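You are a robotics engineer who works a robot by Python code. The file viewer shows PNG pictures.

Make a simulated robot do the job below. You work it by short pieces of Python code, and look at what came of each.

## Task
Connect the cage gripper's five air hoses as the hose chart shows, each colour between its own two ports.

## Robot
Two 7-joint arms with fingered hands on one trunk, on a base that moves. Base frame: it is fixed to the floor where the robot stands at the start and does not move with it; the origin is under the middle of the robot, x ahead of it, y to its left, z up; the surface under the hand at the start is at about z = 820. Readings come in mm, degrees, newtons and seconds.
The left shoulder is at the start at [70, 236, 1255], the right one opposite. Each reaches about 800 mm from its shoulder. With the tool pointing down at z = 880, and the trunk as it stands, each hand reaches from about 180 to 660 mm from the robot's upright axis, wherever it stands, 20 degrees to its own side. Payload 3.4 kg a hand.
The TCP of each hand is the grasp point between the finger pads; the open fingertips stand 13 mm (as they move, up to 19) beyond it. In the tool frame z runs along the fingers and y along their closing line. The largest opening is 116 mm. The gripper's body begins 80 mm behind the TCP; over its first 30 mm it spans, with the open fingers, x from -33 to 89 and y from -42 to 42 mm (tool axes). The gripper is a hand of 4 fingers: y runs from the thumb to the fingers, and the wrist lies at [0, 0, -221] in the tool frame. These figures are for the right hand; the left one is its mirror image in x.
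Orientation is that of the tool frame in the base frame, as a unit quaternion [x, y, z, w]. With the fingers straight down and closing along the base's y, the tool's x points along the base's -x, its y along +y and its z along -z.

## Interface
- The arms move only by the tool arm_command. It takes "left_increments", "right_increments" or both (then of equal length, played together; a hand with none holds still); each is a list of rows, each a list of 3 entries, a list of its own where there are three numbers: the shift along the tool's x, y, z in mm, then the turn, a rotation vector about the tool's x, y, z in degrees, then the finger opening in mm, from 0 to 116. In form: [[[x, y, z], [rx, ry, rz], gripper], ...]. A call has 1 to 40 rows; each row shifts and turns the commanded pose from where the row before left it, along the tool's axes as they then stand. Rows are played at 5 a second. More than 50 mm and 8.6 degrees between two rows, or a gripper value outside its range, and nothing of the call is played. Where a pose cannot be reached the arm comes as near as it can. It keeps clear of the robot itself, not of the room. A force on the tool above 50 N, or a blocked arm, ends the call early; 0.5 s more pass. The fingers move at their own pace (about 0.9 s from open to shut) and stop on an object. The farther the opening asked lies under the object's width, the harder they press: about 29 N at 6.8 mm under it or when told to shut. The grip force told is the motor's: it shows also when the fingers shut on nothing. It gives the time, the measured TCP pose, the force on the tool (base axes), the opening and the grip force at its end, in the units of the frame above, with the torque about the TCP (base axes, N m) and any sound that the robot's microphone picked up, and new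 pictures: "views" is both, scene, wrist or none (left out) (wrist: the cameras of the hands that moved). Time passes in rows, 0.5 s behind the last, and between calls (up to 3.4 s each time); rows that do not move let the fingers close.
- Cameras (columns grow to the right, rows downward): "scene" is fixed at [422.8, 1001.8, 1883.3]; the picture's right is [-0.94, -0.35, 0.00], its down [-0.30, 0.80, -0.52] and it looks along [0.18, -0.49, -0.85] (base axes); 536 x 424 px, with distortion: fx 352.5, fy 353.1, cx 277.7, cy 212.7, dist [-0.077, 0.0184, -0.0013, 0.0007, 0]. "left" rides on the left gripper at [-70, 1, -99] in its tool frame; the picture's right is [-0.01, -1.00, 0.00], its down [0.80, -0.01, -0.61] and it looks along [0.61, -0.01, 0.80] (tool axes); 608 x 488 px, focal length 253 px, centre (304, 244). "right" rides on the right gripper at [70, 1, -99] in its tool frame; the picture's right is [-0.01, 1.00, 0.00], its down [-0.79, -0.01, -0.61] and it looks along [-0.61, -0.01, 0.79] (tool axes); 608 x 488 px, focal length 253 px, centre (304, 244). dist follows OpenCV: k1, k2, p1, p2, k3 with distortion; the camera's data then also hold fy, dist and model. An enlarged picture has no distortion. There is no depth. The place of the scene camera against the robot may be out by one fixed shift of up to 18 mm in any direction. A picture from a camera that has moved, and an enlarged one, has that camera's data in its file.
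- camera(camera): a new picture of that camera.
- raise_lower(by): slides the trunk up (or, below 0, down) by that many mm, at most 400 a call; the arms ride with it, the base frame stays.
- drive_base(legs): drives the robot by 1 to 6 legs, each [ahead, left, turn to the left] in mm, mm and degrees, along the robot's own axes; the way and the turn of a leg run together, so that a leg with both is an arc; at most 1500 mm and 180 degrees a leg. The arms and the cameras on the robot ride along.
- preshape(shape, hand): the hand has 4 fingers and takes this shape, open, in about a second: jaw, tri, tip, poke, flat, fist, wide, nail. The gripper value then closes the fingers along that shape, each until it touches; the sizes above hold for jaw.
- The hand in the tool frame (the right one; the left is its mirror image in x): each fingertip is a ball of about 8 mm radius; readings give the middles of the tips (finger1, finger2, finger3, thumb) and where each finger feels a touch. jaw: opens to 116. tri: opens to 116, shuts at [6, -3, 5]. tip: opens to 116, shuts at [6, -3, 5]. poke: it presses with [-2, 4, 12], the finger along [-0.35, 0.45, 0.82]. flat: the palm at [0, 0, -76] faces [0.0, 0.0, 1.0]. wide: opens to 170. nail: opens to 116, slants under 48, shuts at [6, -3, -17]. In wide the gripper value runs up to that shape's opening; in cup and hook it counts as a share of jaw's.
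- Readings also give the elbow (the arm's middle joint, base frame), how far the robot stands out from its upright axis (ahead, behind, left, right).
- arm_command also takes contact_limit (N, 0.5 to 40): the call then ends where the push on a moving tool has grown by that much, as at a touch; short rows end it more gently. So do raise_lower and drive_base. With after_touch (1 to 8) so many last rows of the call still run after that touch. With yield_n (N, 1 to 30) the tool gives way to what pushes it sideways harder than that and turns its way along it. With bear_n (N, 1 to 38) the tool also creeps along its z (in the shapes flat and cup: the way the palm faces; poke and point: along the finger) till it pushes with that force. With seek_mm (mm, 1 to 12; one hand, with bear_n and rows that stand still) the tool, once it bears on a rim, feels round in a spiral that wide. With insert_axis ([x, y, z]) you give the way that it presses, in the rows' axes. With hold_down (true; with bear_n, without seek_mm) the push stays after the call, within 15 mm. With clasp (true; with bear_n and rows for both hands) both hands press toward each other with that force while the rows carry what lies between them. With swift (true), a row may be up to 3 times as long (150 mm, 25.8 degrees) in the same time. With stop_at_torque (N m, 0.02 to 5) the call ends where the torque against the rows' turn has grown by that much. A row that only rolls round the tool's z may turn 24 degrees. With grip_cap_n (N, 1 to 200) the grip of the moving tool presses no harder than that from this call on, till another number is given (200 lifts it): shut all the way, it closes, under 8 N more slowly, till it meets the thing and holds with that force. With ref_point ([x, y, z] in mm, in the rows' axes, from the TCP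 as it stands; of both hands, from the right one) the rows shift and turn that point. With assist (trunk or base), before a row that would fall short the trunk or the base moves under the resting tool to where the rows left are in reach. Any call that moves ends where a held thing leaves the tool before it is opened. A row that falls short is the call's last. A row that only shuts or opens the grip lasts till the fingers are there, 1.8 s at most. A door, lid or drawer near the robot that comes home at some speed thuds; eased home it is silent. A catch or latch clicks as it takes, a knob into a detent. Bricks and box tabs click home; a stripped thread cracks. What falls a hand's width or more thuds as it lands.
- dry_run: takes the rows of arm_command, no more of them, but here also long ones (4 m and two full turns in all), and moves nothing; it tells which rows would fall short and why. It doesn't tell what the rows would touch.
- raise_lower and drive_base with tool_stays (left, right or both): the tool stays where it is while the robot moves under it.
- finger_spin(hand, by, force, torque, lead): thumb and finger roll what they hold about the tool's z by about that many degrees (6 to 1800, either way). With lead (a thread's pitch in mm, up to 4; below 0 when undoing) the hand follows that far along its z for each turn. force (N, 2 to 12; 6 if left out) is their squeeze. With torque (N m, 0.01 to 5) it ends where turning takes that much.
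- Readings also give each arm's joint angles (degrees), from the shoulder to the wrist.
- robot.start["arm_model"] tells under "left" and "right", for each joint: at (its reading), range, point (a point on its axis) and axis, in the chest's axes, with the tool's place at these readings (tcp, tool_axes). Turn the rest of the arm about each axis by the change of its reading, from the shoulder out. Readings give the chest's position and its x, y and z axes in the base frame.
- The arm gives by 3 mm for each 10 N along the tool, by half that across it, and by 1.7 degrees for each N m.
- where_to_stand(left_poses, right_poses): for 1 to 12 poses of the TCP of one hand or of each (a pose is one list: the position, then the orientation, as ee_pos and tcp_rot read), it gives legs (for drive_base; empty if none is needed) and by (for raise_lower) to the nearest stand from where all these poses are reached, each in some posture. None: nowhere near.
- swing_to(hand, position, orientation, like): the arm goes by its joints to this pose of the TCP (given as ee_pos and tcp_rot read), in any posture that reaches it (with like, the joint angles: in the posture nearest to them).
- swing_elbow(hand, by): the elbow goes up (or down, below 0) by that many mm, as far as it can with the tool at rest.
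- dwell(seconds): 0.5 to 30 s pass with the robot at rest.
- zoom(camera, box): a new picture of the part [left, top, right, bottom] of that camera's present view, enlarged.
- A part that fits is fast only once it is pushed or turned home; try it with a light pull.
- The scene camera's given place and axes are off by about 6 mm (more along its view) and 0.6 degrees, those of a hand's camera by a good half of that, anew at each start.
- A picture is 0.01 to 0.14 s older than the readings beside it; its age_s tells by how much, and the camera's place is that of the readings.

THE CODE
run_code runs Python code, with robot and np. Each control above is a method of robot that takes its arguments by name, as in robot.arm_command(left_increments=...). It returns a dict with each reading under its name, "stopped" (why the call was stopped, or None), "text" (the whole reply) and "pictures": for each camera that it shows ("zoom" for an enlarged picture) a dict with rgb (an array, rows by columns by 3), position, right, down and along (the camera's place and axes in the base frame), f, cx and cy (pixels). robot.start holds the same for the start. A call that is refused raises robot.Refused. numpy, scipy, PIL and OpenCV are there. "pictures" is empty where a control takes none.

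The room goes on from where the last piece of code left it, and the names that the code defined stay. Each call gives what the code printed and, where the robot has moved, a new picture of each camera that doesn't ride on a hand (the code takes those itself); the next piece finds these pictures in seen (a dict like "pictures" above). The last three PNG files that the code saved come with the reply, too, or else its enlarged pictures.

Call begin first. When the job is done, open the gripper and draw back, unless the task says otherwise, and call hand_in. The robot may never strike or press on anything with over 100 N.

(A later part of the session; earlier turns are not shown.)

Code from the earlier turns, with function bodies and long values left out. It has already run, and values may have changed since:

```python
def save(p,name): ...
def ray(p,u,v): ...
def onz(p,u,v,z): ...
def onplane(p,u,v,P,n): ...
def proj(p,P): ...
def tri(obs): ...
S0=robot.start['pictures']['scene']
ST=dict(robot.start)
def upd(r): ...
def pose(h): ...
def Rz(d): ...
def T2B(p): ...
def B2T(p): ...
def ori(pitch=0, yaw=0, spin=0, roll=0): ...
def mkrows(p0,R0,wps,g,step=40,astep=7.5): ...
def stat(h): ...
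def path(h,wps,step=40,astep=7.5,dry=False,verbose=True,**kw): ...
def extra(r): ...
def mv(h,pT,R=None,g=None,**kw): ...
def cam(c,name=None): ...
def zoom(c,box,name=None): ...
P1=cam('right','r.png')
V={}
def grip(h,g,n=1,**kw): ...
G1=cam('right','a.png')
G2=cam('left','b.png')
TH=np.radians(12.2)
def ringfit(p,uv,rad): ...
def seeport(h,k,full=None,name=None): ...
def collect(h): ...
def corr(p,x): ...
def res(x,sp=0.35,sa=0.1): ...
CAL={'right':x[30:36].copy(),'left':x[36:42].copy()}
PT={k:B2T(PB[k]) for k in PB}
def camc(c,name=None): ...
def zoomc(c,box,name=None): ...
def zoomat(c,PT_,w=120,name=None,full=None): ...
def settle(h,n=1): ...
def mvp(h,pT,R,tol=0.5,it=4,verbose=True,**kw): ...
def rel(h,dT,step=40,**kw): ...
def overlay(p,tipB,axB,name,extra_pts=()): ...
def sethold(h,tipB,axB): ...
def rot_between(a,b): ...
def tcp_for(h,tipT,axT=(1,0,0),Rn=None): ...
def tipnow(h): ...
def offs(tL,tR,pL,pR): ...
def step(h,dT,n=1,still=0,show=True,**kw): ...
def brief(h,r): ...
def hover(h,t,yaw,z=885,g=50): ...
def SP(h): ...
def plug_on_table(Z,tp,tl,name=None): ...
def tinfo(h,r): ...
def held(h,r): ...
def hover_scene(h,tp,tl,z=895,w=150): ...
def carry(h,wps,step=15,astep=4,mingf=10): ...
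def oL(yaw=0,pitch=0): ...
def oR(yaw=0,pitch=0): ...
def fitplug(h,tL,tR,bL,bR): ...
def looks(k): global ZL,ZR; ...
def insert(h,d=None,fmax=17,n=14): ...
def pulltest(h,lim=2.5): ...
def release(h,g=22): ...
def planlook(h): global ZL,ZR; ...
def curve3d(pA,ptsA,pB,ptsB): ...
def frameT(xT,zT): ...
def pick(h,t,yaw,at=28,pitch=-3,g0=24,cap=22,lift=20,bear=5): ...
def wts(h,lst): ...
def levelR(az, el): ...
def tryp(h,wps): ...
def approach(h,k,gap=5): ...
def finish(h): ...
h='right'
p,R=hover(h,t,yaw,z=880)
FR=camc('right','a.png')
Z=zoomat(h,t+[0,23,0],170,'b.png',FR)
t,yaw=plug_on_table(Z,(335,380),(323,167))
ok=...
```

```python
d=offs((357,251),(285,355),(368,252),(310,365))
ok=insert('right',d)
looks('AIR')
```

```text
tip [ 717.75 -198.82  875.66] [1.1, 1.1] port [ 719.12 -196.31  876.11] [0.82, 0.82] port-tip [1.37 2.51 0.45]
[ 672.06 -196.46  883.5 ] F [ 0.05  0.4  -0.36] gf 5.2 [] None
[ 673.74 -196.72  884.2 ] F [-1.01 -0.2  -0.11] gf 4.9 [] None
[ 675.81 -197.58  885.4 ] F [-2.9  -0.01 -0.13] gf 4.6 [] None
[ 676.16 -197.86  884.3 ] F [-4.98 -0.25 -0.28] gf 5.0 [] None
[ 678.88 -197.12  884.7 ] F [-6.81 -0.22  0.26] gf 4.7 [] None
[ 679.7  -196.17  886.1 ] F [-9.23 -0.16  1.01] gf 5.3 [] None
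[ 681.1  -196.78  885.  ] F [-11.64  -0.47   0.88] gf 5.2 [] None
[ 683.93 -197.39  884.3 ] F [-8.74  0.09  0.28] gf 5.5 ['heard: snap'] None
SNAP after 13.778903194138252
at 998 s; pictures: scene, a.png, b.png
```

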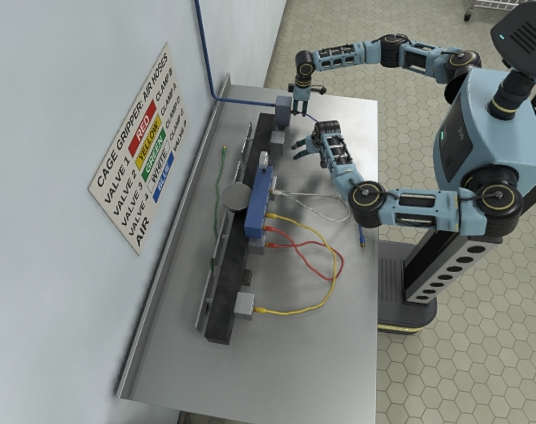

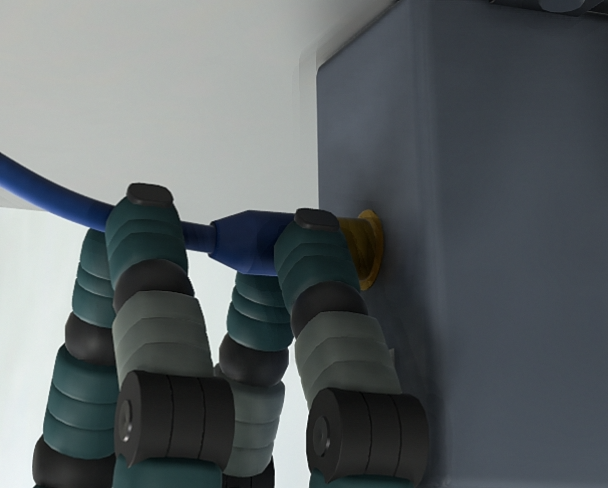

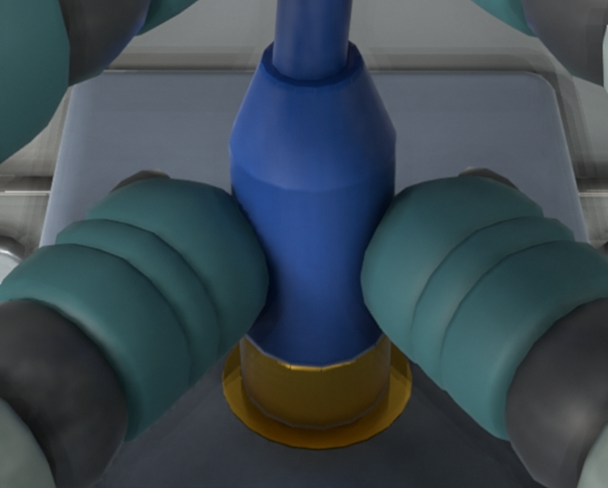

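```python
if finish('right'): release('right')
ZL=zoomat('left',PT['AIR']+[-15,0,0],101,'c.png')
Vc=corr(V['c'],CAL['right']); P1c=corr(P1,CAL['right'])
X,e=tri([(Vc,232,393),(P1c,357,330)]); print('gauge',B2T(X),e,27*((X-Vc['position'])@Vc['along'])/Vc['f'])
mv('left',[560,120,1010],oL(-30,10),verbose=False)
mv('right',[600,-100,1000],oR(30,10),g=116,verbose=False)
mv('left',[470,300,1000],oL(60,0),g=50,verbose=False)
mv('right',[625,0,985],oR(72,25),verbose=False); settle('right',2)
FR=camc('right','b.png')
zoom('scene',[270,100,400,280],'a.png')
```

```text
pulled [ 4.51 -0.06 -0.05]
pushed [-11.4    0.31   1.32]
[ 683.18 -196.61  884.7 ] F [-5.68  0.21  1.3 ] gf 5.6 [] None
[ 682.8  -196.94  884.7 ] F [-0.34  0.1   0.19] gf 0.0 [] None
     None [[18.4, 18.6, 5.5], [-19.5, 19.5, 4.2], [-18.9, -19.3, 4.1], [18.9, -18.9, 4.6]] 22.0
[ 682.17 -197.01  907.6 ] F [ 0.22  0.06 -0.1 ] gf 0.1 [] None
[ 644.67 -196.78  947.8 ] F [-0.62 -0.48  0.6 ] gf 0.1 [] None
gauge [ 749.59  216.22 1052.59] [0.48, 0.48] 26.954184253824515
at 1022 s; pictures: scene, c.png, b.png, a.png
```

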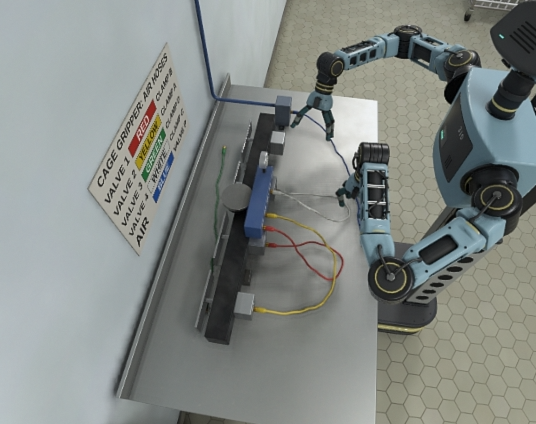

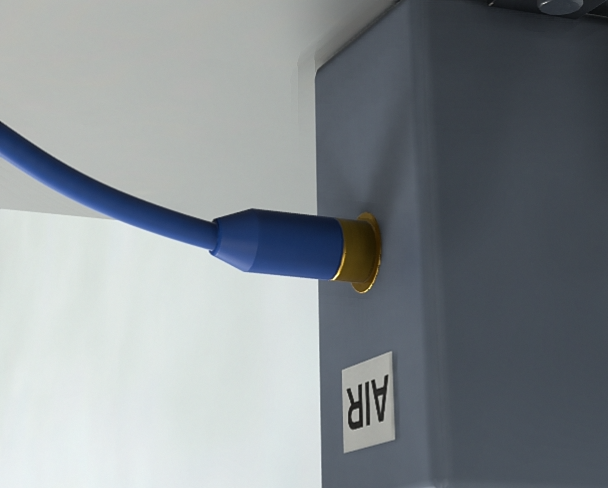

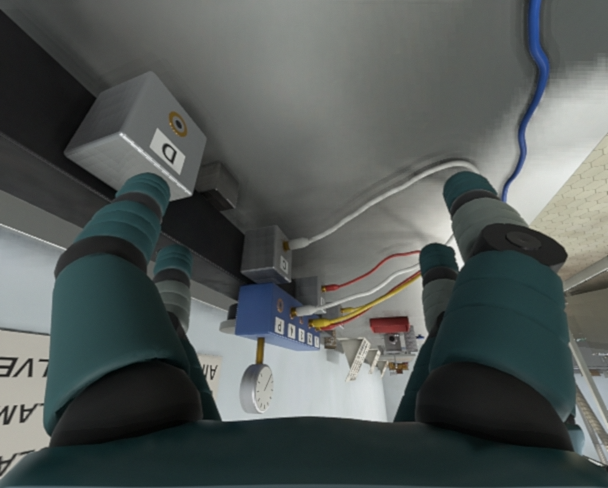

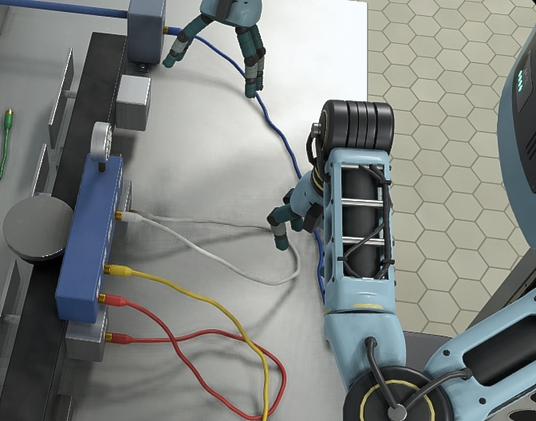

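```python
h='left'
mv(h,[425,290,900],oL(90,0),verbose=False); settle(h,2)
FL=camc('left','a.png'); Z=zoomat(h,[405,320,827],200,'b.png',FL)
```

```text
at 1025 s; pictures: scene, a.png, b.png
```

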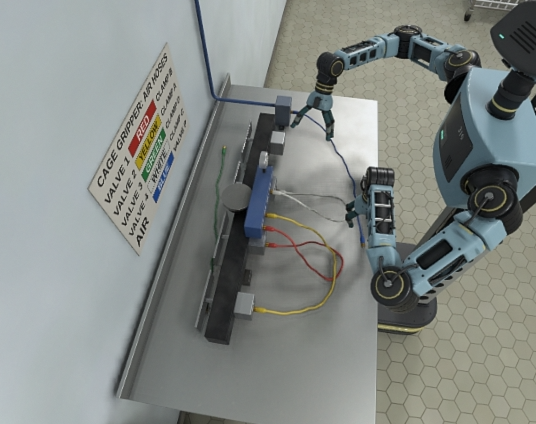

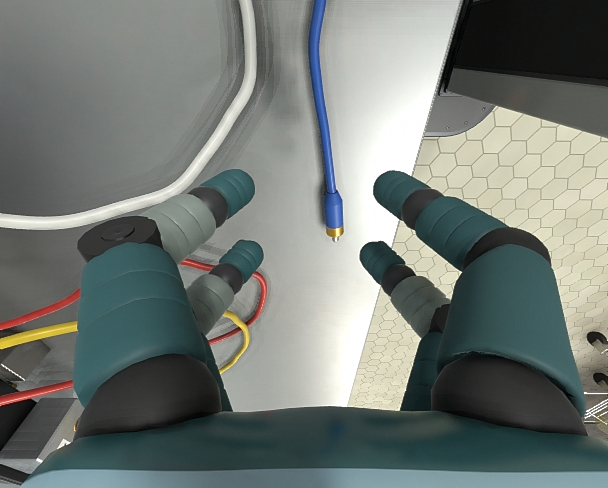

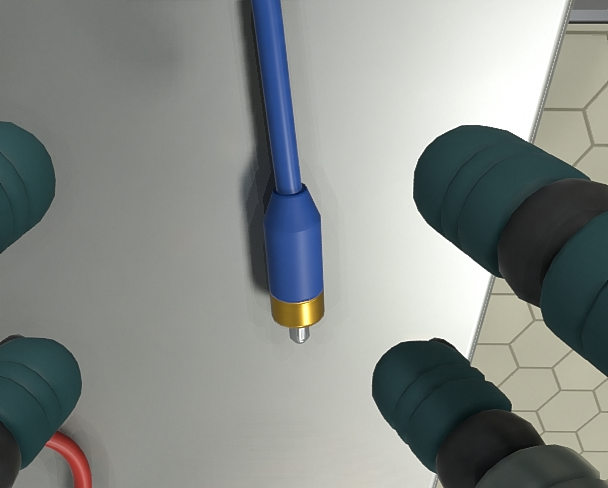

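```python
t,yaw=plug_on_table(Z,(301,341),(288,188))
ok=pick('left',t,yaw,at=30.5,pitch=-1.5,g0=24,lift=12)
if ok and ST['left_grasp_force']>15:
    ok=carry(h,[([415,255,905],oL(92,0)),([460,222,965],oL(75,0)),([565,212,975],oL(40,0)),([652,214,963],oL(4,0))],mingf=3,step=20,astep=5)
    settle(h,1)
    planlook('left'); print(ST['left_grasp_force'],ST.get('left_touch'))
    ZR2=zoomat('right',[730,215,1060],200,'c.png')
```

```text
tip [403.74 349.74 827.4 ] len 45.61614697446736 yaw 98.7953533021644
left T [410.89 300.05 845.1 ] gap 23.1 gf 0.2 F_T [-0.27  0.16  0.6 ] tq [ 0.01 -0.01  0.  ] j [ 44.  44. -87. 129.  46. -86.  93.] stop None t 1029.1
   err [-0.38 -1.08 -0.9 ] 0.16 iters 3
[409.97 301.47 833.9 ] F [0.44 0.3  2.81] gf 0.1 [] None
     [None, [22.8, 21.4, 12.8], [23.3, -21.3, 12.8], None] [[-19.5, 19.0, 4.3], [19.1, 19.7, 4.9], [18.6, -20.3, 3.8], [-18.8, -20.5, 5.3]] 23.9
[411.3  300.06 835.3 ] F [0.45 0.8  5.1 ] gf 21.8 [] None
     [None, [18.8, 6.6, 5.9], [18.9, -7.2, 5.6], [-15.1, -5.3, 12.7]] [[-18.5, 8.3, 4.6], [19.3, 10.9, 4.4], [19.6, -10.9, 4.0], [-18.2, -6.1, 5.7]] 0.0
[410.26 302.33 845.  ] F [ 0.29 -0.    0.18] gf 22.4 [] None
     [None, [18.7, 6.2, 5.7], [19.7, -6.9, 5.6], None] [[-18.5, 8.3, 4.6], [19.3, 10.9, 4.4], [18.5, -11.7, 4.2], [-18.2, -6.1, 5.7]] 0.0
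[415.65 252.05 904.2 ] F [-0.43  0.4   0.2 ] gf 22.2 [] None
     [None, [19.2, 5.6, 5.9], [19.6, -7.4, 6.2], None] [[-18.5, 8.3, 4.6], [19.4, 11.2, 4.3], [18.9, -11.1, 4.2], [-18.2, -6.1, 5.7]] 0.0
[459.4  223.46 967.4 ] F [ 0.31  0.96 -0.2 ] gf 22.5 [] None
     [None, [18.8, 6.4, 6.4], [19.5, -7.3, 6.4], None] [[-18.5, 8.3, 4.6], [19.4, 11.2, 4.3], [18.9, -11.1, 4.2], [-18.2, -6.1, 5.7]] 0.0
[566.01 208.8  972.5 ] F [-0.54 -0.6  -0.6 ] gf 21.9 [] None
     [None, [18.9, 6.7, 6.0], [18.4, -7.6, 6.8], None] [[-18.5, 8.3, 4.6], [19.4, 11.2, 4.3], [18.9, -11.1, 4.2], [-19.6, -5.7, 5.5]] 0.0
[652.73 215.73 964.3 ] F [-0.9   0.09  0.  ] gf 22.3 [] None
     [None, [19.3, 6.2, 6.0], [19.4, -6.1, 5.8], None] [[-18.5, 8.3, 4.6], [19.4, 11.2, 4.3], [18.9, -11.1, 4.2], [-19.6, -5.7, 5.5]] 0.0
22.2 [None, [20.1, 6.4, 5.9], [19.0, -7.5, 6.6], None]
at 1044 s; pictures: scene, a.png, b.png, c.png
```

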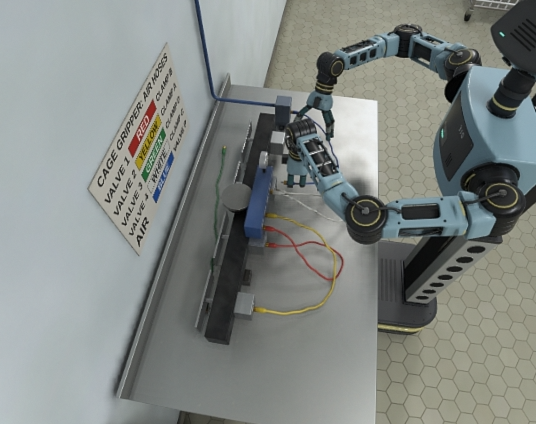

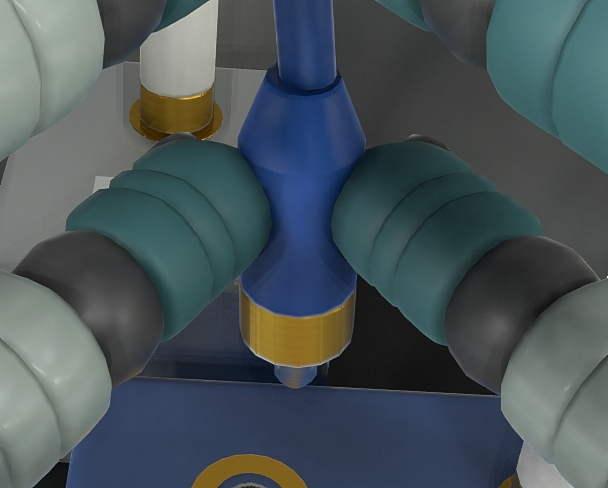

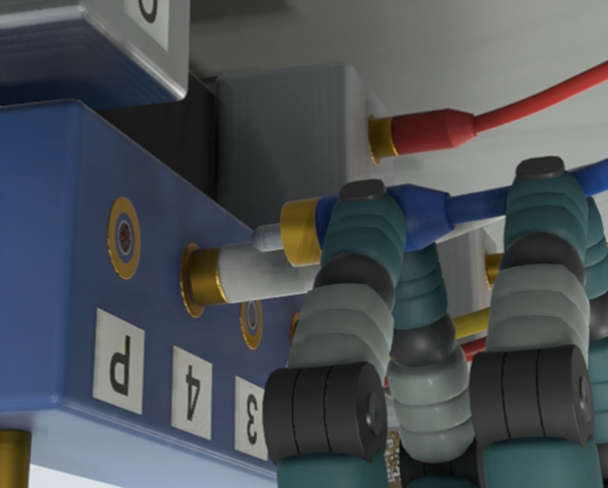

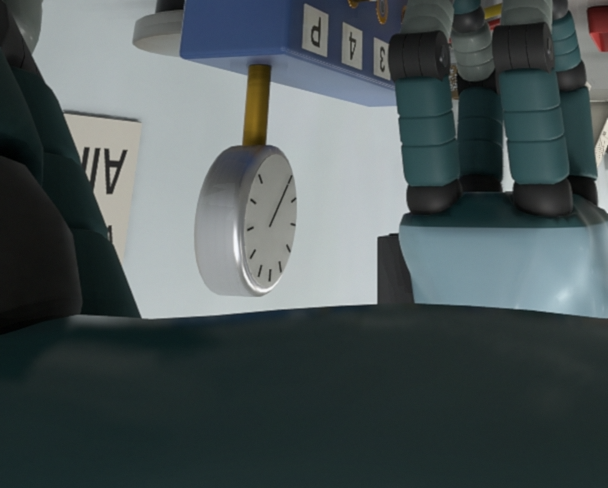

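```python
p,R=pose(h)
for yy in (-15,15): print('box',R.inv().apply(onplane(ZR2,377,240,p+T2B([0,yy,0]),T2B([0,1,0]))-p))
fitplug('left',(295,385),(252,239),(305,79),(449,210))
pT,Rr=tcp_for(h,PT['P']+[9,0,0]); print('final TCP',pT,'box front',pT+B2T(Rr.apply([53,0,-115])))
```

```text
box [ 43.09  17.92 -92.68]
box [ 55.51 -11.32 -94.38]
tip [701.4  218.07 956.71] [0.9, 0.9] tail [656.34 215.02 954.51] [0.63, 0.63] ax [1.   0.07 0.05] len 45.20911538662831
hold (array([48.72,  0.68,  7.78]), array([ 1.  , -0.  , -0.04]))
final TCP [690.65 216.39 965.23] box front [ 748.52  216.31 1077.86]
at 1044 s; pictures: none, as the robot has not moved
```

```python
pT,Rr=tcp_for(h,PT['P']+[-5,0,0.2],axT=(1,0,0.045)); mv(h,pT,Rr,step=6,astep=3,verbose=False); r=settle(h,2); tinfo(h,r)
looks('P')
```

```text
[674.41 217.59 962.6 ] F [ 0.09  0.05 -0.27] gf 22.2 [] None
     [None, [19.5, 6.7, 6.2], [19.4, -7.2, 6.7], None] [[-18.5, 8.3, 4.6], [18.4, 9.9, 3.7], [18.9, -11.1, 4.2], [-19.6, -5.7, 5.5]] 0.0
at 1046 s; pictures: scene, a.png, b.png
```

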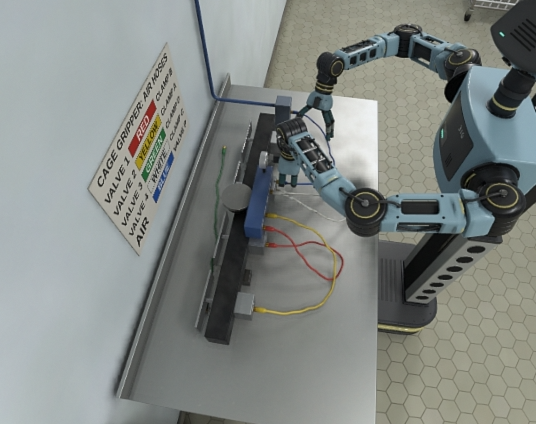

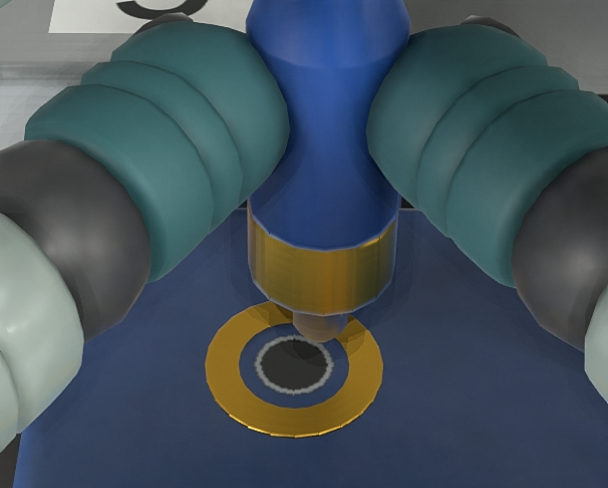

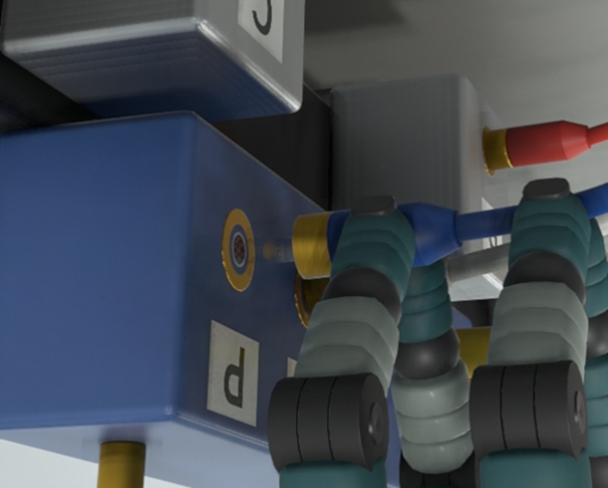

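```python
d=offs((319,339),(262,251),(294,365),(239,250))
ok=insert('left',d)
looks('P'); ZR2=zoomat('right',[730,215,1060],200,'c.png')
```

```text
tip [725.9  217.02 955.05] [0.9, 0.9] port [730.3  214.6  954.89] [0.67, 0.67] port-tip [ 4.4  -2.42 -0.17]
[678.14 214.95 963.8 ] F [ 0.14 -0.06 -0.22] gf 22.2 [] None
[678.89 214.17 962.7 ] F [ 0.04  0.55 -0.07] gf 22.3 [] None
[679.67 214.   963.3 ] F [ 0.25  0.32 -0.27] gf 22.1 [] None
[683.17 213.14 963.2 ] F [-0.9   1.15 -0.39] gf 21.5 [] None
[684.65 213.85 963.4 ] F [-2.8   1.04 -0.05] gf 22.3 [] None
[684.42 215.12 962.4 ] F [-4.45  0.76 -0.53] gf 22.2 [] None
[686.22 214.94 963.8 ] F [-6.62  0.51 -0.14] gf 21.7 [] None
[686.57 214.66 962.7 ] F [-9.75  0.99 -0.12] gf 22.4 [] None
[689.56 215.24 963.2 ] F [-9.57  0.8  -0.19] gf 22.0 [] None
[691.22 214.88 962.9 ] F [-8.99  0.75 -0.03] gf 22.2 ['heard: snap'] None
SNAP after 16.267337835896456
at 1056 s; pictures: scene, a.png, b.png, c.png
```

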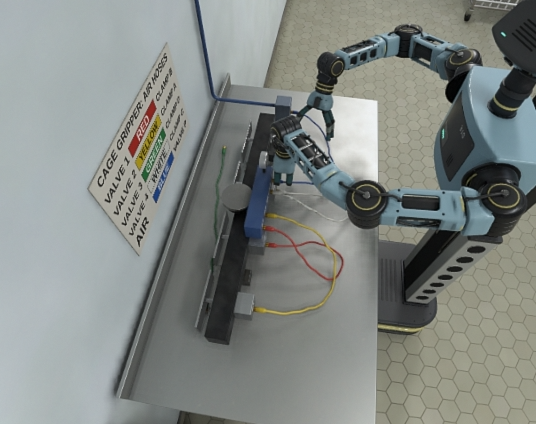

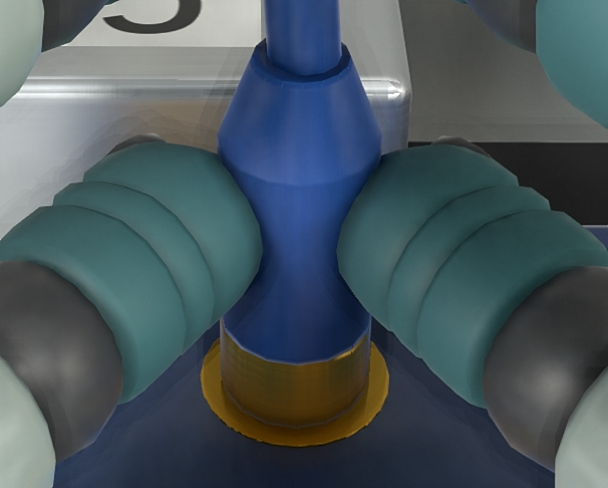

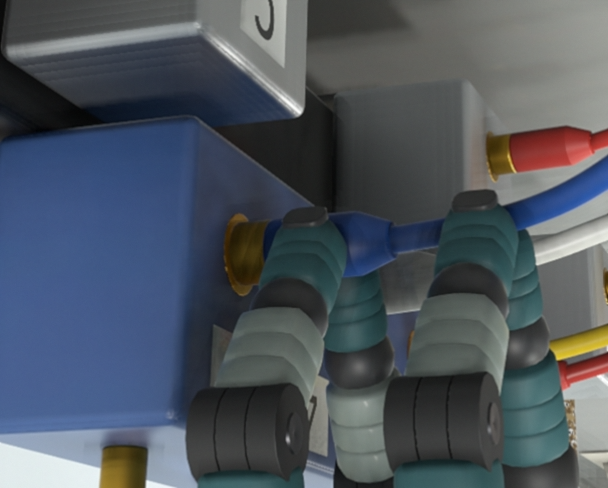

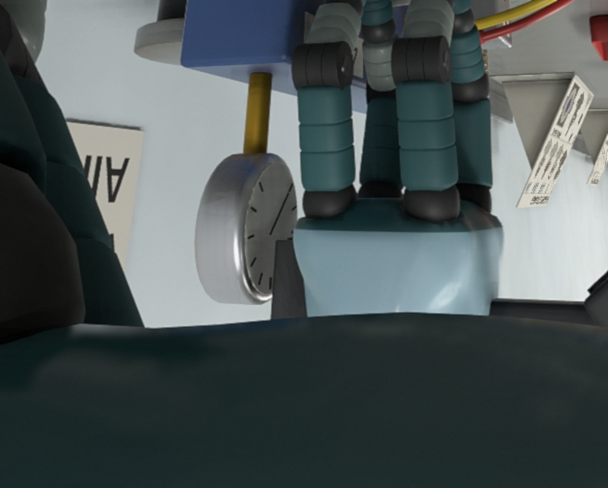

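```python
if finish('left'): release('left',21)
ZR=zoomat('right',PT['P']+[-15,0,0],101,'c.png')
mv('left',[520,430,1080],oL(0,0),g=50,verbose=False)
mv('right',[560,-60,1100],oR(0,0),g=50,verbose=False)
G1c=corr(G1,CAL['right']); G2c=corr(G2,CAL['left'])
print('green tip',B2T(onz(G1c,297,90,827.4)),'tail',B2T(onz(G1c,330,87,827.4)))
lipb=B2T(onz(G1c,300,126,820.3)); print('lip base',lipb,B2T(onz(G2c,300,138,820.3)))
for v in (151,157): print('lip top',B2T(onplane(G1c,300,v,T2B(lipb),T2B([1,0,0]))))
print('wall chart',B2T(tri([(G1c,351,223),(corr(V['a'],CAL['right']),364,352)])[0]))
for zz in (900,915,930): print('plate top',B2T(onz(G1c,300,31,zz)),B2T(onz(G1c,210,28,zz)))
```

```text
pulled [ 2.44 -1.38 -0.01]
pushed [-12.98   0.1    0.69]
[690.64 214.09 964.2 ] F [-6.56  0.91  2.4 ] gf 21.9 [] None
[690.89 213.83 964.5 ] F [-0.98  0.24 -0.14] gf 0.1 [] None
     None [[-18.9, 18.7, 5.0], [18.6, 18.8, 5.4], [18.8, -19.4, 4.7], [-18.9, -18.4, 5.0]] 20.6
[691.74 213.95 987.5 ] F [0.85 0.12 0.4 ] gf 0.1 [] None
[ 651.93  214.37 1027.5 ] F [0.01 0.51 0.7 ] gf 0.0 [] None
green tip [958.79 -17.51 827.4 ] tail [954.6  28.2 827.4]
lip base [1018.45  -13.84  820.3 ] [1010.34  581.31  820.3 ]
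lip top [1018.45  -13.52  880.74]
lip top [1018.45  -13.46  893.89]
wall chart [1052.95   57.51  987.58]
plate top [867.44 -12.22 900.  ] [865.58 -95.89 900.  ]
plate top [862.32 -12.11 915.  ] [860.56 -91.5  915.  ]
plate top [857.2  -11.99 930.  ] [855.53 -87.1  930.  ]
at 1074 s; pictures: scene, c.png
```

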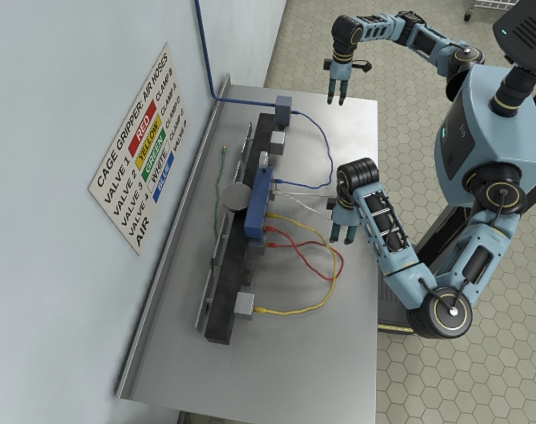

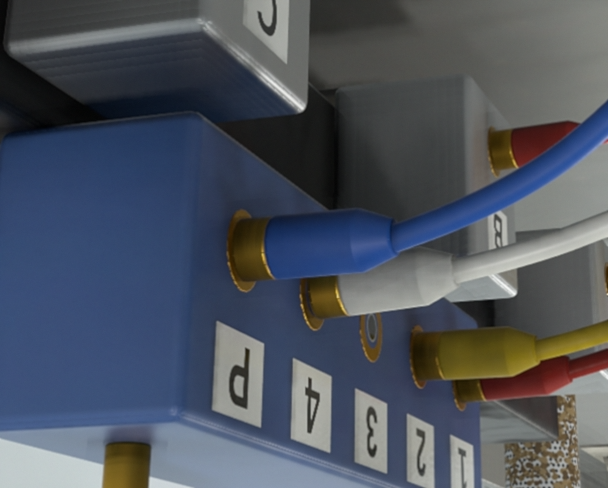

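```python
mv('right',[530,-50,1170],oR(0,0),verbose=False)
mv('left',[480,430,1130],oL(0,0),verbose=False)
r=upd(robot.drive_base(legs=[[45,-75,0],[0,0,60]])); print(r['robot x, y, heading'],r['stopped'],r['stands out'])
b=r['robot x, y, heading']; print(B2T([b[0],b[1],0])); stat('left'); stat('right')
h='right'
print(tryp(h,[(T2B([720,60,1150]),oR(-20,0)),(T2B([930,40,1050]),oR(-85,0)),(T2B([956,30,834]),oR(-85,0))]))
```

```text
[154.7, 161.4, 73.3] None [437.0, 263.0, 549.0, 543.0]
[185.31 125.06   0.  ]
left T [ 149.02  535.91 1129.2 ] gap 49.0 gf 0.0 F_T [-0.22 -0.06  0.2 ] tq [-0.03 -0.   -0.02] j [  76.   67.  -55.  133.  101. -109.  -24.] stop None t 1080.8
right T [ 589.91  344.42 1170.7 ] gap 50.2 gf 0.1 F_T [-0.01  0.92  0.1 ] tq [0.   0.   0.01] j [  92.   65.  -66.  119.  104. -111.  -32.] stop None t 1080.8
every row is in reach
at 1081 s; pictures: scene
```

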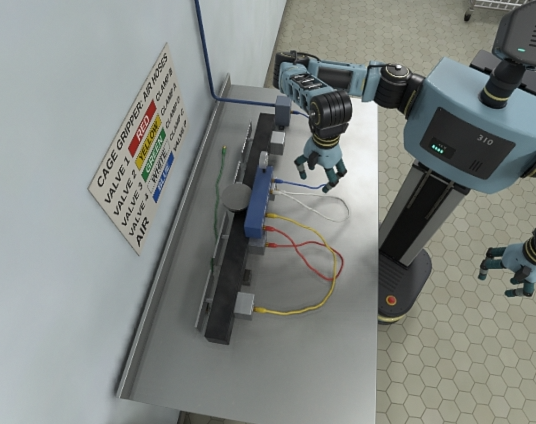

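```python
path(h,[(T2B([720,100,1170]),oR(-20,0)),(T2B([920,40,1080]),oR(-85,0),30)],step=30)
mv(h,[935,35,960],oR(-85,0),step=20); settle(h,2); print(B2T(ST['right_elbow']))
FR=camc('right','a.png'); Z=zoomat(h,[956,5,827],150,'b.png',FR)
```

```text
right T [ 922.98   40.87 1076.2 ] gap 29.3 gf 0.0 F_T [-0.51  0.01  0.  ] tq [-0.02 -0.04 -0.02] j [ 59. 106. -63.  72.  99. -90.  25.] stop None t 1085.4
   err [ 2.98  0.87 -3.8 ] ang 0.58
   > right joints allow a turn about the tool's z of: [140.0, -190.0]
right T [935.61  34.46 960.1 ] gap 29.3 gf 0.0 F_T [ 0.58  0.8  -0.8 ] tq [-0.02 -0.05  0.  ] j [ 54.  99. -78.  66. 105. -71.  21.] stop None t 1087.9
   err [ 0.61 -0.54  0.1 ] ang 0.47
   > right joints allow a turn about the tool's z of: [150.0, -190.0]
[ 659.42  -67.07 1274.3 ]
at 1088 s; pictures: scene, a.png, b.png
```

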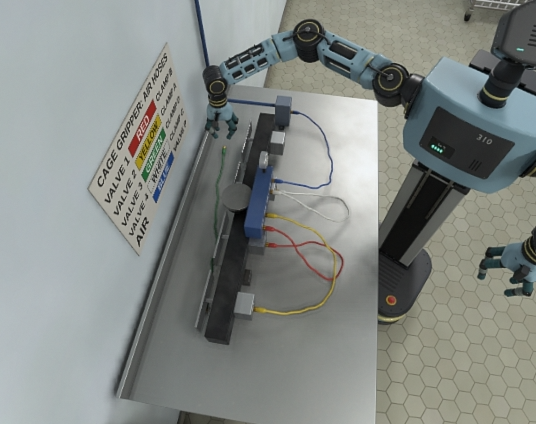

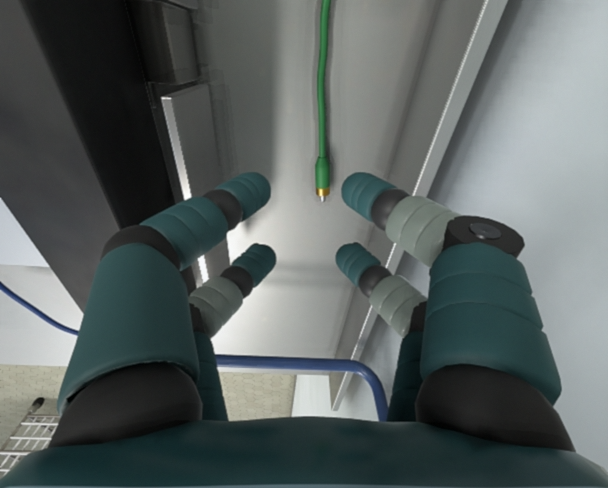

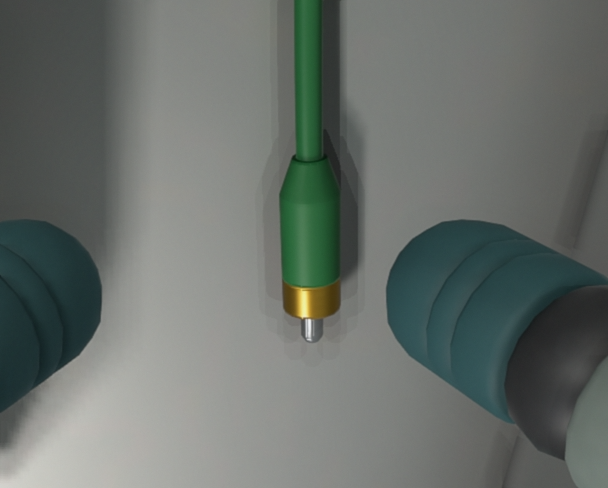

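```python
t,yaw=plug_on_table(Z,(312,340),(310,158))
print('lip base',[B2T(onz(FR,*q,820.3)) for q in ((435,0),(395,160))])
for zz in (870,880,890): print(zz,[B2T(onz(FR,*q,zz)) for q in ((487,0),(417,185))],B2T(onz(G1c,300,151,zz)))
print('plate',[B2T(onz(FR,*q,915)) for q in ((166,98),(205,270))])
```

```text
tip [960.23 -19.36 827.4 ] len 44.91589614305419 yaw -82.14826344049902
lip base [array([1016.94,  133.  ,  820.3 ]), array([1022.51,   25.28,  820.3 ])]
870 [array([1026.03,  128.02,  870.  ]), array([1025.99,   23.15,  870.  ])] [1027.07  -13.65  870.  ]
880 [array([1020.85,  126.45,  880.  ]), array([1020.81,   27.27,  880.  ])] [1019.04  -13.53  880.  ]
890 [array([1015.67,  124.87,  890.  ]), array([1015.63,   31.39,  890.  ])] [1011.01  -13.42  890.  ]
plate [array([866.59,  75.57, 915.  ]), array([867.63, -37.62, 915.  ])]
at 1088 s; pictures: none, as the robot has not moved
```

```python
LIFT=[([948,35,900],oR(-82,8)),([938,45,1000],oR(-82,22)),([928,55,1120],oR(-82,40)),([915,65,1250],oR(-80,55))]
print(tryp(h,[(T2B(p_),R_) for p_,R_ in LIFT]+[(T2B([890,70,1340]),oR(-75,65)),(T2B([800,60,1450]),oR(-60,70)),(T2B([700,40,1470]),oR(-30,70))]))
mv(h,[950,30,900],oR(yaw,-1.5),g=23,step=20,verbose=False)
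ok=pick('right',t,yaw,at=29.5,pitch=-1.5,g0=23,lift=15)
FR=camc('right','a.png')
```

```text
right hand would fall short: row 6, 7 (row 6: joint 2, 6 at its end (1 is at the shoulder); short by 78.0 mm and 8.0 degrees; another posture of the arm reaches the last 
right T [954.56  28.42 848.  ] gap 22.9 gf 0.1 F_T [-0.24 -0.15  0.1 ] tq [-0.02  0.01  0.01] j [ 44.  80. -85.  39. 121. -60.   2.] stop None t 1093.6
   err [0.87 0.4  2.  ] 0.18 iters 3
[955.33  28.66 833.5 ] F [ 0.07 -0.07  2.22] gf 0.1 [] None
     [None, [-22.8, 21.2, 14.1], [-22.5, -21.1, 12.9], None] [[19.5, 19.5, 3.3], [-18.6, 19.5, 4.2], [-19.6, -19.1, 3.8], [18.8, -18.9, 4.9]] 23.5
[953.02  28.85 835.5 ] F [-0.36 -0.58  5.13] gf 22.1 [] None
     [None, [-18.2, 6.9, 4.5], [-19.7, -5.8, 5.1], [15.0, -7.0, 13.9]] [[18.7, 8.3, 6.2], [-18.9, 11.6, 5.4], [-19.0, -11.6, 3.5], [19.3, -7.4, 5.7]] 0.0
[954.7   29.52 847.3 ] F [-0.25  0.22  0.02] gf 22.5 [] None
     [None, [-18.2, 7.3, 6.4], [-18.5, -6.4, 4.9], None] [[18.7, 8.3, 6.2], [-18.9, 11.6, 5.4], [-19.0, -11.6, 3.5], [19.3, -7.4, 5.7]] 0.0
at 1101 s; pictures: scene, a.png
```

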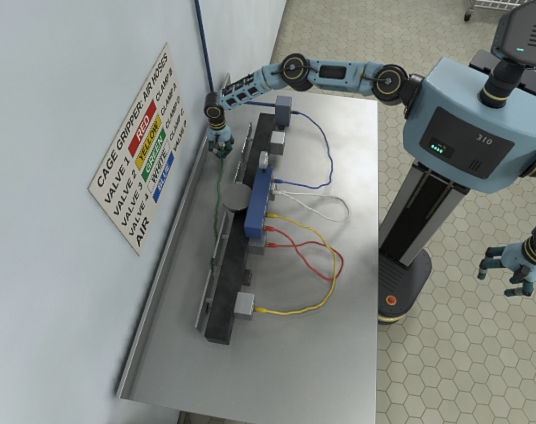

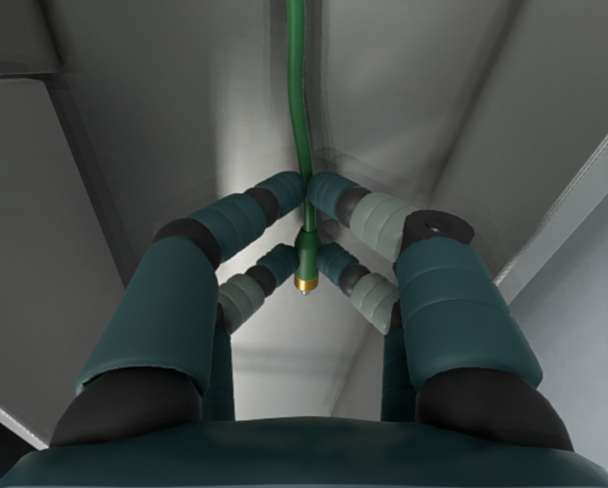

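```python
LIFT=[([948,35,900],oR(-82,8)),([938,45,1000],oR(-80,22)),([928,55,1120],oR(-70,40)),([920,60,1250],oR(-50,55)),([910,55,1360],oR(-28,68)),([895,45,1460],oR(-12,75))]
txt=tryp(h,[(T2B(p_),R_) for p_,R_ in LIFT]); print(txt)
if 'every row' in txt:
    for p_,R_ in LIFT[:4]:
        r=mv(h,p_,R_,step=14,astep=3,verbose=False); tinfo(h,r)
        if not held(h,r) or np.linalg.norm(r[h+'_wrist_force'])>4: print('STOP'); break
zoom('scene',[150,60,330,340],'a.png')
```

```text
every row is in reach
[949.49  32.89 901.  ] F [ 0.15 -0.24 -0.2 ] gf 22.6 [] None
     [None, [-18.7, 8.2, 6.1], [-18.7, -5.5, 5.6], None] [[18.7, 8.3, 6.2], [-18.9, 11.6, 5.4], [-19.3, -10.3, 4.6], [19.3, -7.4, 5.7]] 0.0
[935.69  45.7  998.9 ] F [ 1.01  0.4  -0.2 ] gf 5.1 [] None
     [None, [-18.0, 7.4, 6.1], [-19.5, -6.1, 7.2], None] [[19.3, 9.4, 5.4], [-18.9, 12.6, 4.3], [-18.8, -11.1, 3.7], [19.8, -8.7, 6.3]] 0.0
[ 929.16   55.7  1119.5 ] F [ 0.06 -1.14 -0.3 ] gf 5.6 [] None
     [None, [-18.0, 7.3, 6.7], [-19.7, -5.7, 6.6], None] [[19.3, 9.4, 5.4], [-18.9, 12.6, 4.3], [-18.4, -10.5, 5.1], [19.8, -8.7, 6.3]] 0.0
[ 919.2    58.88 1251.  ] F [ 0.05 -0.73  0.  ] gf 4.8 [] None
     [None, [-18.2, 7.3, 6.7], [-19.0, -6.2, 6.6], None] [[19.3, 9.4, 5.4], [-18.6, 12.3, 4.6], [-18.4, -10.5, 5.1], [19.8, -8.7, 6.3]] 0.0
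at 1110 s; pictures: scene, a.png
```

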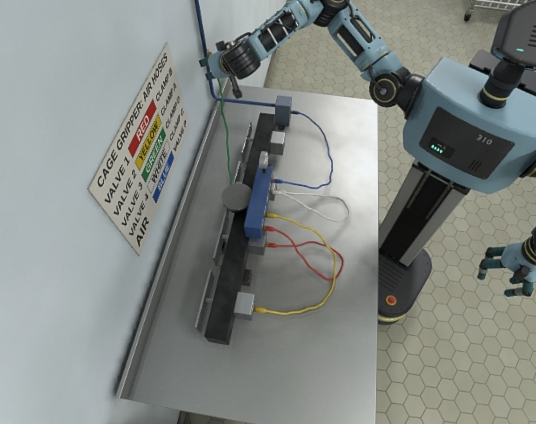

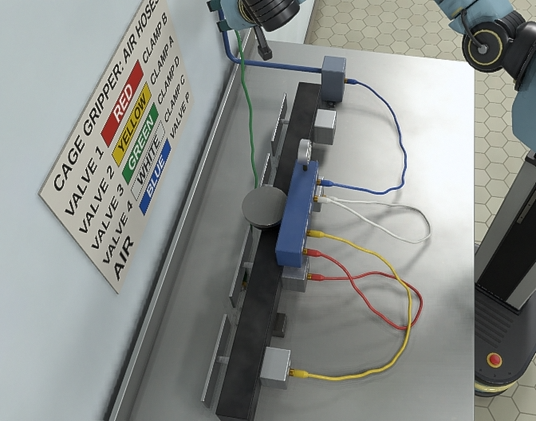

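```python
go=True
for p_,R_ in (([925,55,1360],oR(-28,68)),([925,45,1460],oR(-12,75))):
    r=mv(h,p_,R_,step=16,astep=4,verbose=False); tinfo(h,r)
    if 'out of reach' in r['text']: extra(r)
    if not held(h,r) or np.linalg.norm(r[h+'_wrist_force'])>4: print('STOP'); go=False; break
if go:
    r=upd(robot.raise_lower(by=165)); tinfo(h,r); print(r['trunk travel left (down, up)'])
zoom('scene',[130,0,330,280],'a.png'); FR=camc('right','b.png')
```

```text
[ 924.81   55.93 1359.4 ] F [-0.68  0.15 -0.3 ] gf 5.3 [] None
     [None, [-17.9, 6.8, 7.0], [-19.6, -6.1, 7.8], None] [[19.3, 9.4, 5.4], [-19.3, 11.9, 3.8], [-18.4, -10.5, 5.1], [19.8, -8.7, 6.3]] 0.0
[ 926.21   46.32 1460.5 ] F [ 0.04  0.2  -0.3 ] gf 5.0 [] None
     [None, [-17.4, 6.5, 6.6], [-19.8, -6.4, 7.3], None] [[19.3, 9.4, 5.4], [-19.3, 11.9, 3.8], [-18.4, -10.5, 5.1], [19.8, -8.7, 6.3]] 0.0
[ 925.66   47.56 1626.1 ] F [-1.27 -0.65 -0.6 ] gf 4.7 [] None
     [None, [-17.9, 6.7, 7.7], [-18.0, -6.9, 6.9], None] [[19.3, 9.4, 5.4], [-19.3, 11.9, 3.8], [-18.4, -10.5, 5.1], [19.8, -8.7, 6.3]] 0.0
[-932.0, 8.0]
at 1118 s; pictures: scene, a.png, b.png
```

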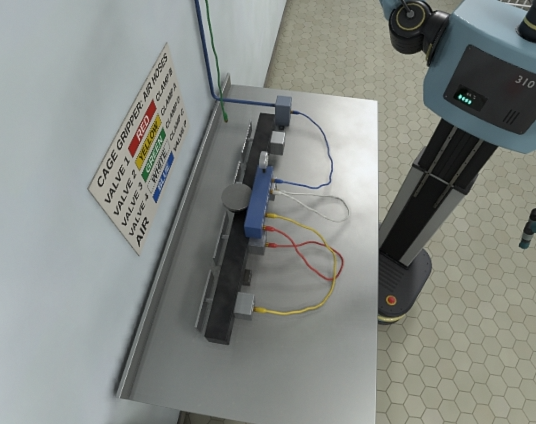

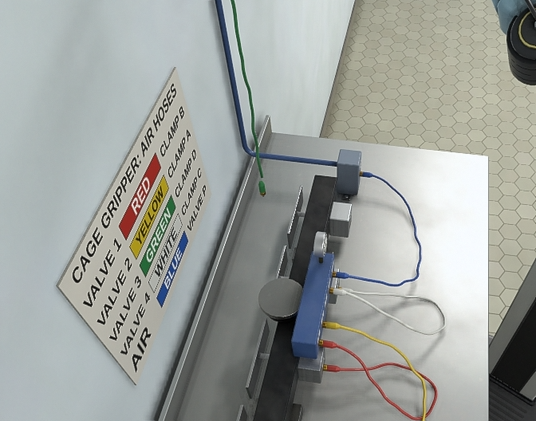

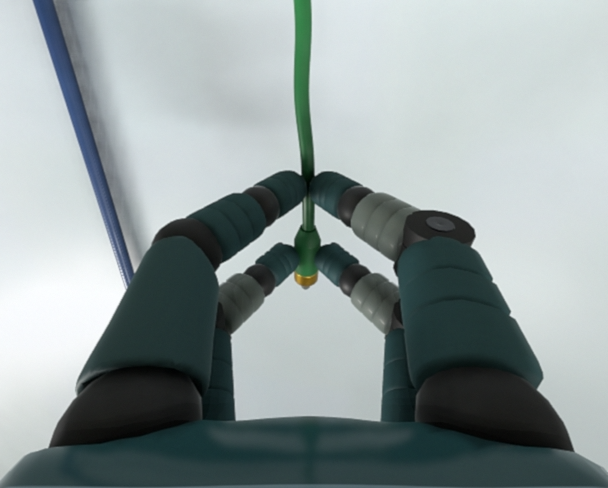

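```python
def drvT(dXY_list,**kw):
    hd=np.radians(ST['robot x, y, heading'][2])-TH; legs=[]
    for dx,dy in dXY_list: legs.append([float(dx*np.cos(hd)+dy*np.sin(hd)),float(-dx*np.sin(hd)+dy*np.cos(hd)),0])
    r=upd(robot.drive_base(legs=legs,**kw)); b=r['robot x, y, heading']; print('base',B2T([b[0],b[1],0]),b[2]-np.degrees(TH),r['stopped']); return r
lowz=B2T(onplane(S0,226,121,T2B([930,0,0]),T2B([1,0,0]))); print('low end',lowz)
r=drvT([(-340,0),(-130,230)]); tinfo(h,r)
zoom('scene',[250,60,450,340],'a.png')
```

```text
low end [ 930.    34.  1021.7]
base [-284.99  347.06    0.  ] 61.099999999999994 None
[ 455.5   266.46 1625.8 ] F [ 0.34  0.13 -0.5 ] gf 5.1 [] None
     [None, [-17.7, 7.0, 7.2], [-19.5, -5.4, 6.0], None] [[19.3, 9.4, 5.4], [-19.3, 11.9, 3.8], [-18.4, -10.5, 5.1], [19.8, -8.7, 6.3]] 0.0
at 1126 s; pictures: scene, a.png
```

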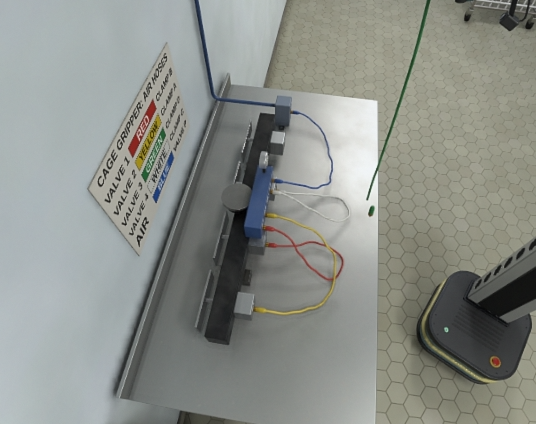

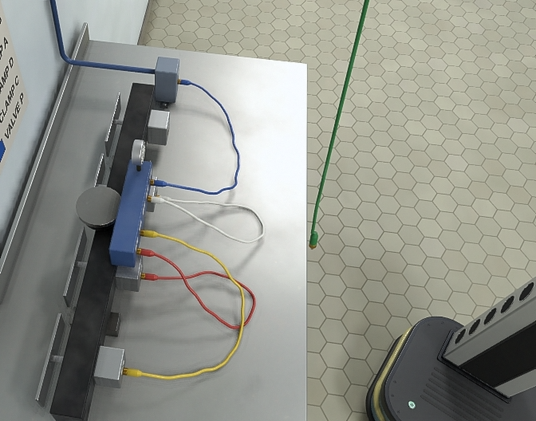

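```python
print('low',B2T(onz(S0,371,213,1010)))
r=mv(h,[428,420,1600],oR(-30,75),step=14,astep=3,verbose=False); tinfo(h,r)
r=upd(robot.raise_lower(by=-150)); tinfo(h,r)
LAY=[([425,385,1390],oR(-45,70)),([425,320,1290],oR(-62,60)),([432,250,1190],oR(-75,48))]
print(tryp(h,[(T2B(p_),R_) for p_,R_ in LAY]))
ok=held(h,r) and carry(h,LAY,mingf=3,step=22,astep=5)
zoom('scene',[250,100,450,380],'a.png')
```

```text
low [ 433.36  325.53 1010.  ]
[ 427.87  422.62 1599.7 ] F [-0.45  0.3  -0.7 ] gf 4.7 [] None
     [None, [-18.5, 6.1, 7.0], [-18.7, -5.7, 7.4], None] [[19.3, 9.4, 5.4], [-19.3, 11.9, 3.8], [-18.8, -11.2, 3.8], [19.1, -7.0, 6.0]] 0.0
[ 427.22  423.38 1450.5 ] F [ 0.3   0.45 -0.5 ] gf 5.1 [] None
     [None, [-18.5, 6.3, 6.6], [-18.9, -4.8, 7.6], None] [[19.3, 9.4, 5.4], [-19.3, 11.9, 3.8], [-18.8, -11.2, 3.8], [19.1, -7.0, 6.0]] 0.0
every row is in reach
[ 426.7   382.67 1388.6 ] F [-0.29  0.06 -0.9 ] gf 5.0 [] None
     [None, [-18.1, 6.1, 6.9], [-17.7, -5.1, 7.5], None] [[19.3, 9.4, 5.4], [-18.9, 11.0, 3.7], [-18.8, -11.2, 3.8], [19.1, -7.0, 6.0]] 0.0
[ 424.84  319.64 1289.5 ] F [ 0.37 -0.18  0.3 ] gf 5.1 [] None
     [None, [-18.1, 6.0, 7.4], [-17.9, -4.6, 7.6], None] [[19.3, 9.4, 5.4], [-18.9, 11.0, 3.7], [-18.8, -11.2, 3.8], [19.1, -7.0, 6.0]] 0.0
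[ 430.44  251.83 1189.8 ] F [ 0.5  -0.52 -0.2 ] gf 5.2 [] None
     [None, [-17.7, 6.2, 6.6], [-17.5, -4.7, 8.3], None] [[19.3, 9.4, 5.4], [-18.9, 11.0, 3.7], [-18.8, -9.7, 4.0], [19.1, -7.0, 6.0]] 0.0
at 1141 s; pictures: scene, a.png
```

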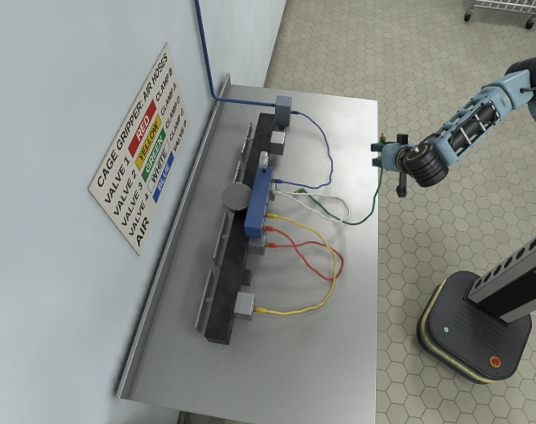

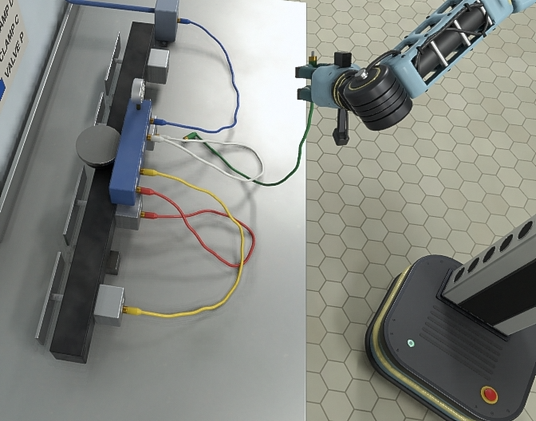

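```python
import inspect
print(stat() if callable(stat) else None)
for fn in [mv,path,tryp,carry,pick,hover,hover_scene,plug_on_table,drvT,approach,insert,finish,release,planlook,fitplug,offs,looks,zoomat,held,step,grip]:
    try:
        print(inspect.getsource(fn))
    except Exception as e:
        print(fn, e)
```

```text
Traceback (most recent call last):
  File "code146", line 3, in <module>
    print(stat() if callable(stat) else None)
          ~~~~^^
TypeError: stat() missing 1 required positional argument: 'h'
at 1141 s; pictures: none, as the robot has not moved
```

```python
S=cam('scene','a.png')
Z1=zoom('scene',[220,130,400,272],'b.png')
F=camc('right','c.png')
stat('right'); stat('left')
```

```text
right T [ 430.44  251.83 1189.8 ] gap 0.0 gf 5.2 F_T [ 0.5  -0.52 -0.2 ] tq [ 0.   -0.04 -0.03] j [ -1. 126. -23.  90.  89. -98.  36.] stop None t 1141.3
left T [-319.76  756.97 1144.4 ] gap 49.0 gf 0.0 F_T [-0.85 -0.12 -0.5 ] tq [ 0.04 -0.02 -0.02] j [  76.   67.  -56.  133.  101. -109.  -24.] stop None t 1141.3
at 1141 s; pictures: a.png, b.png, c.png
```

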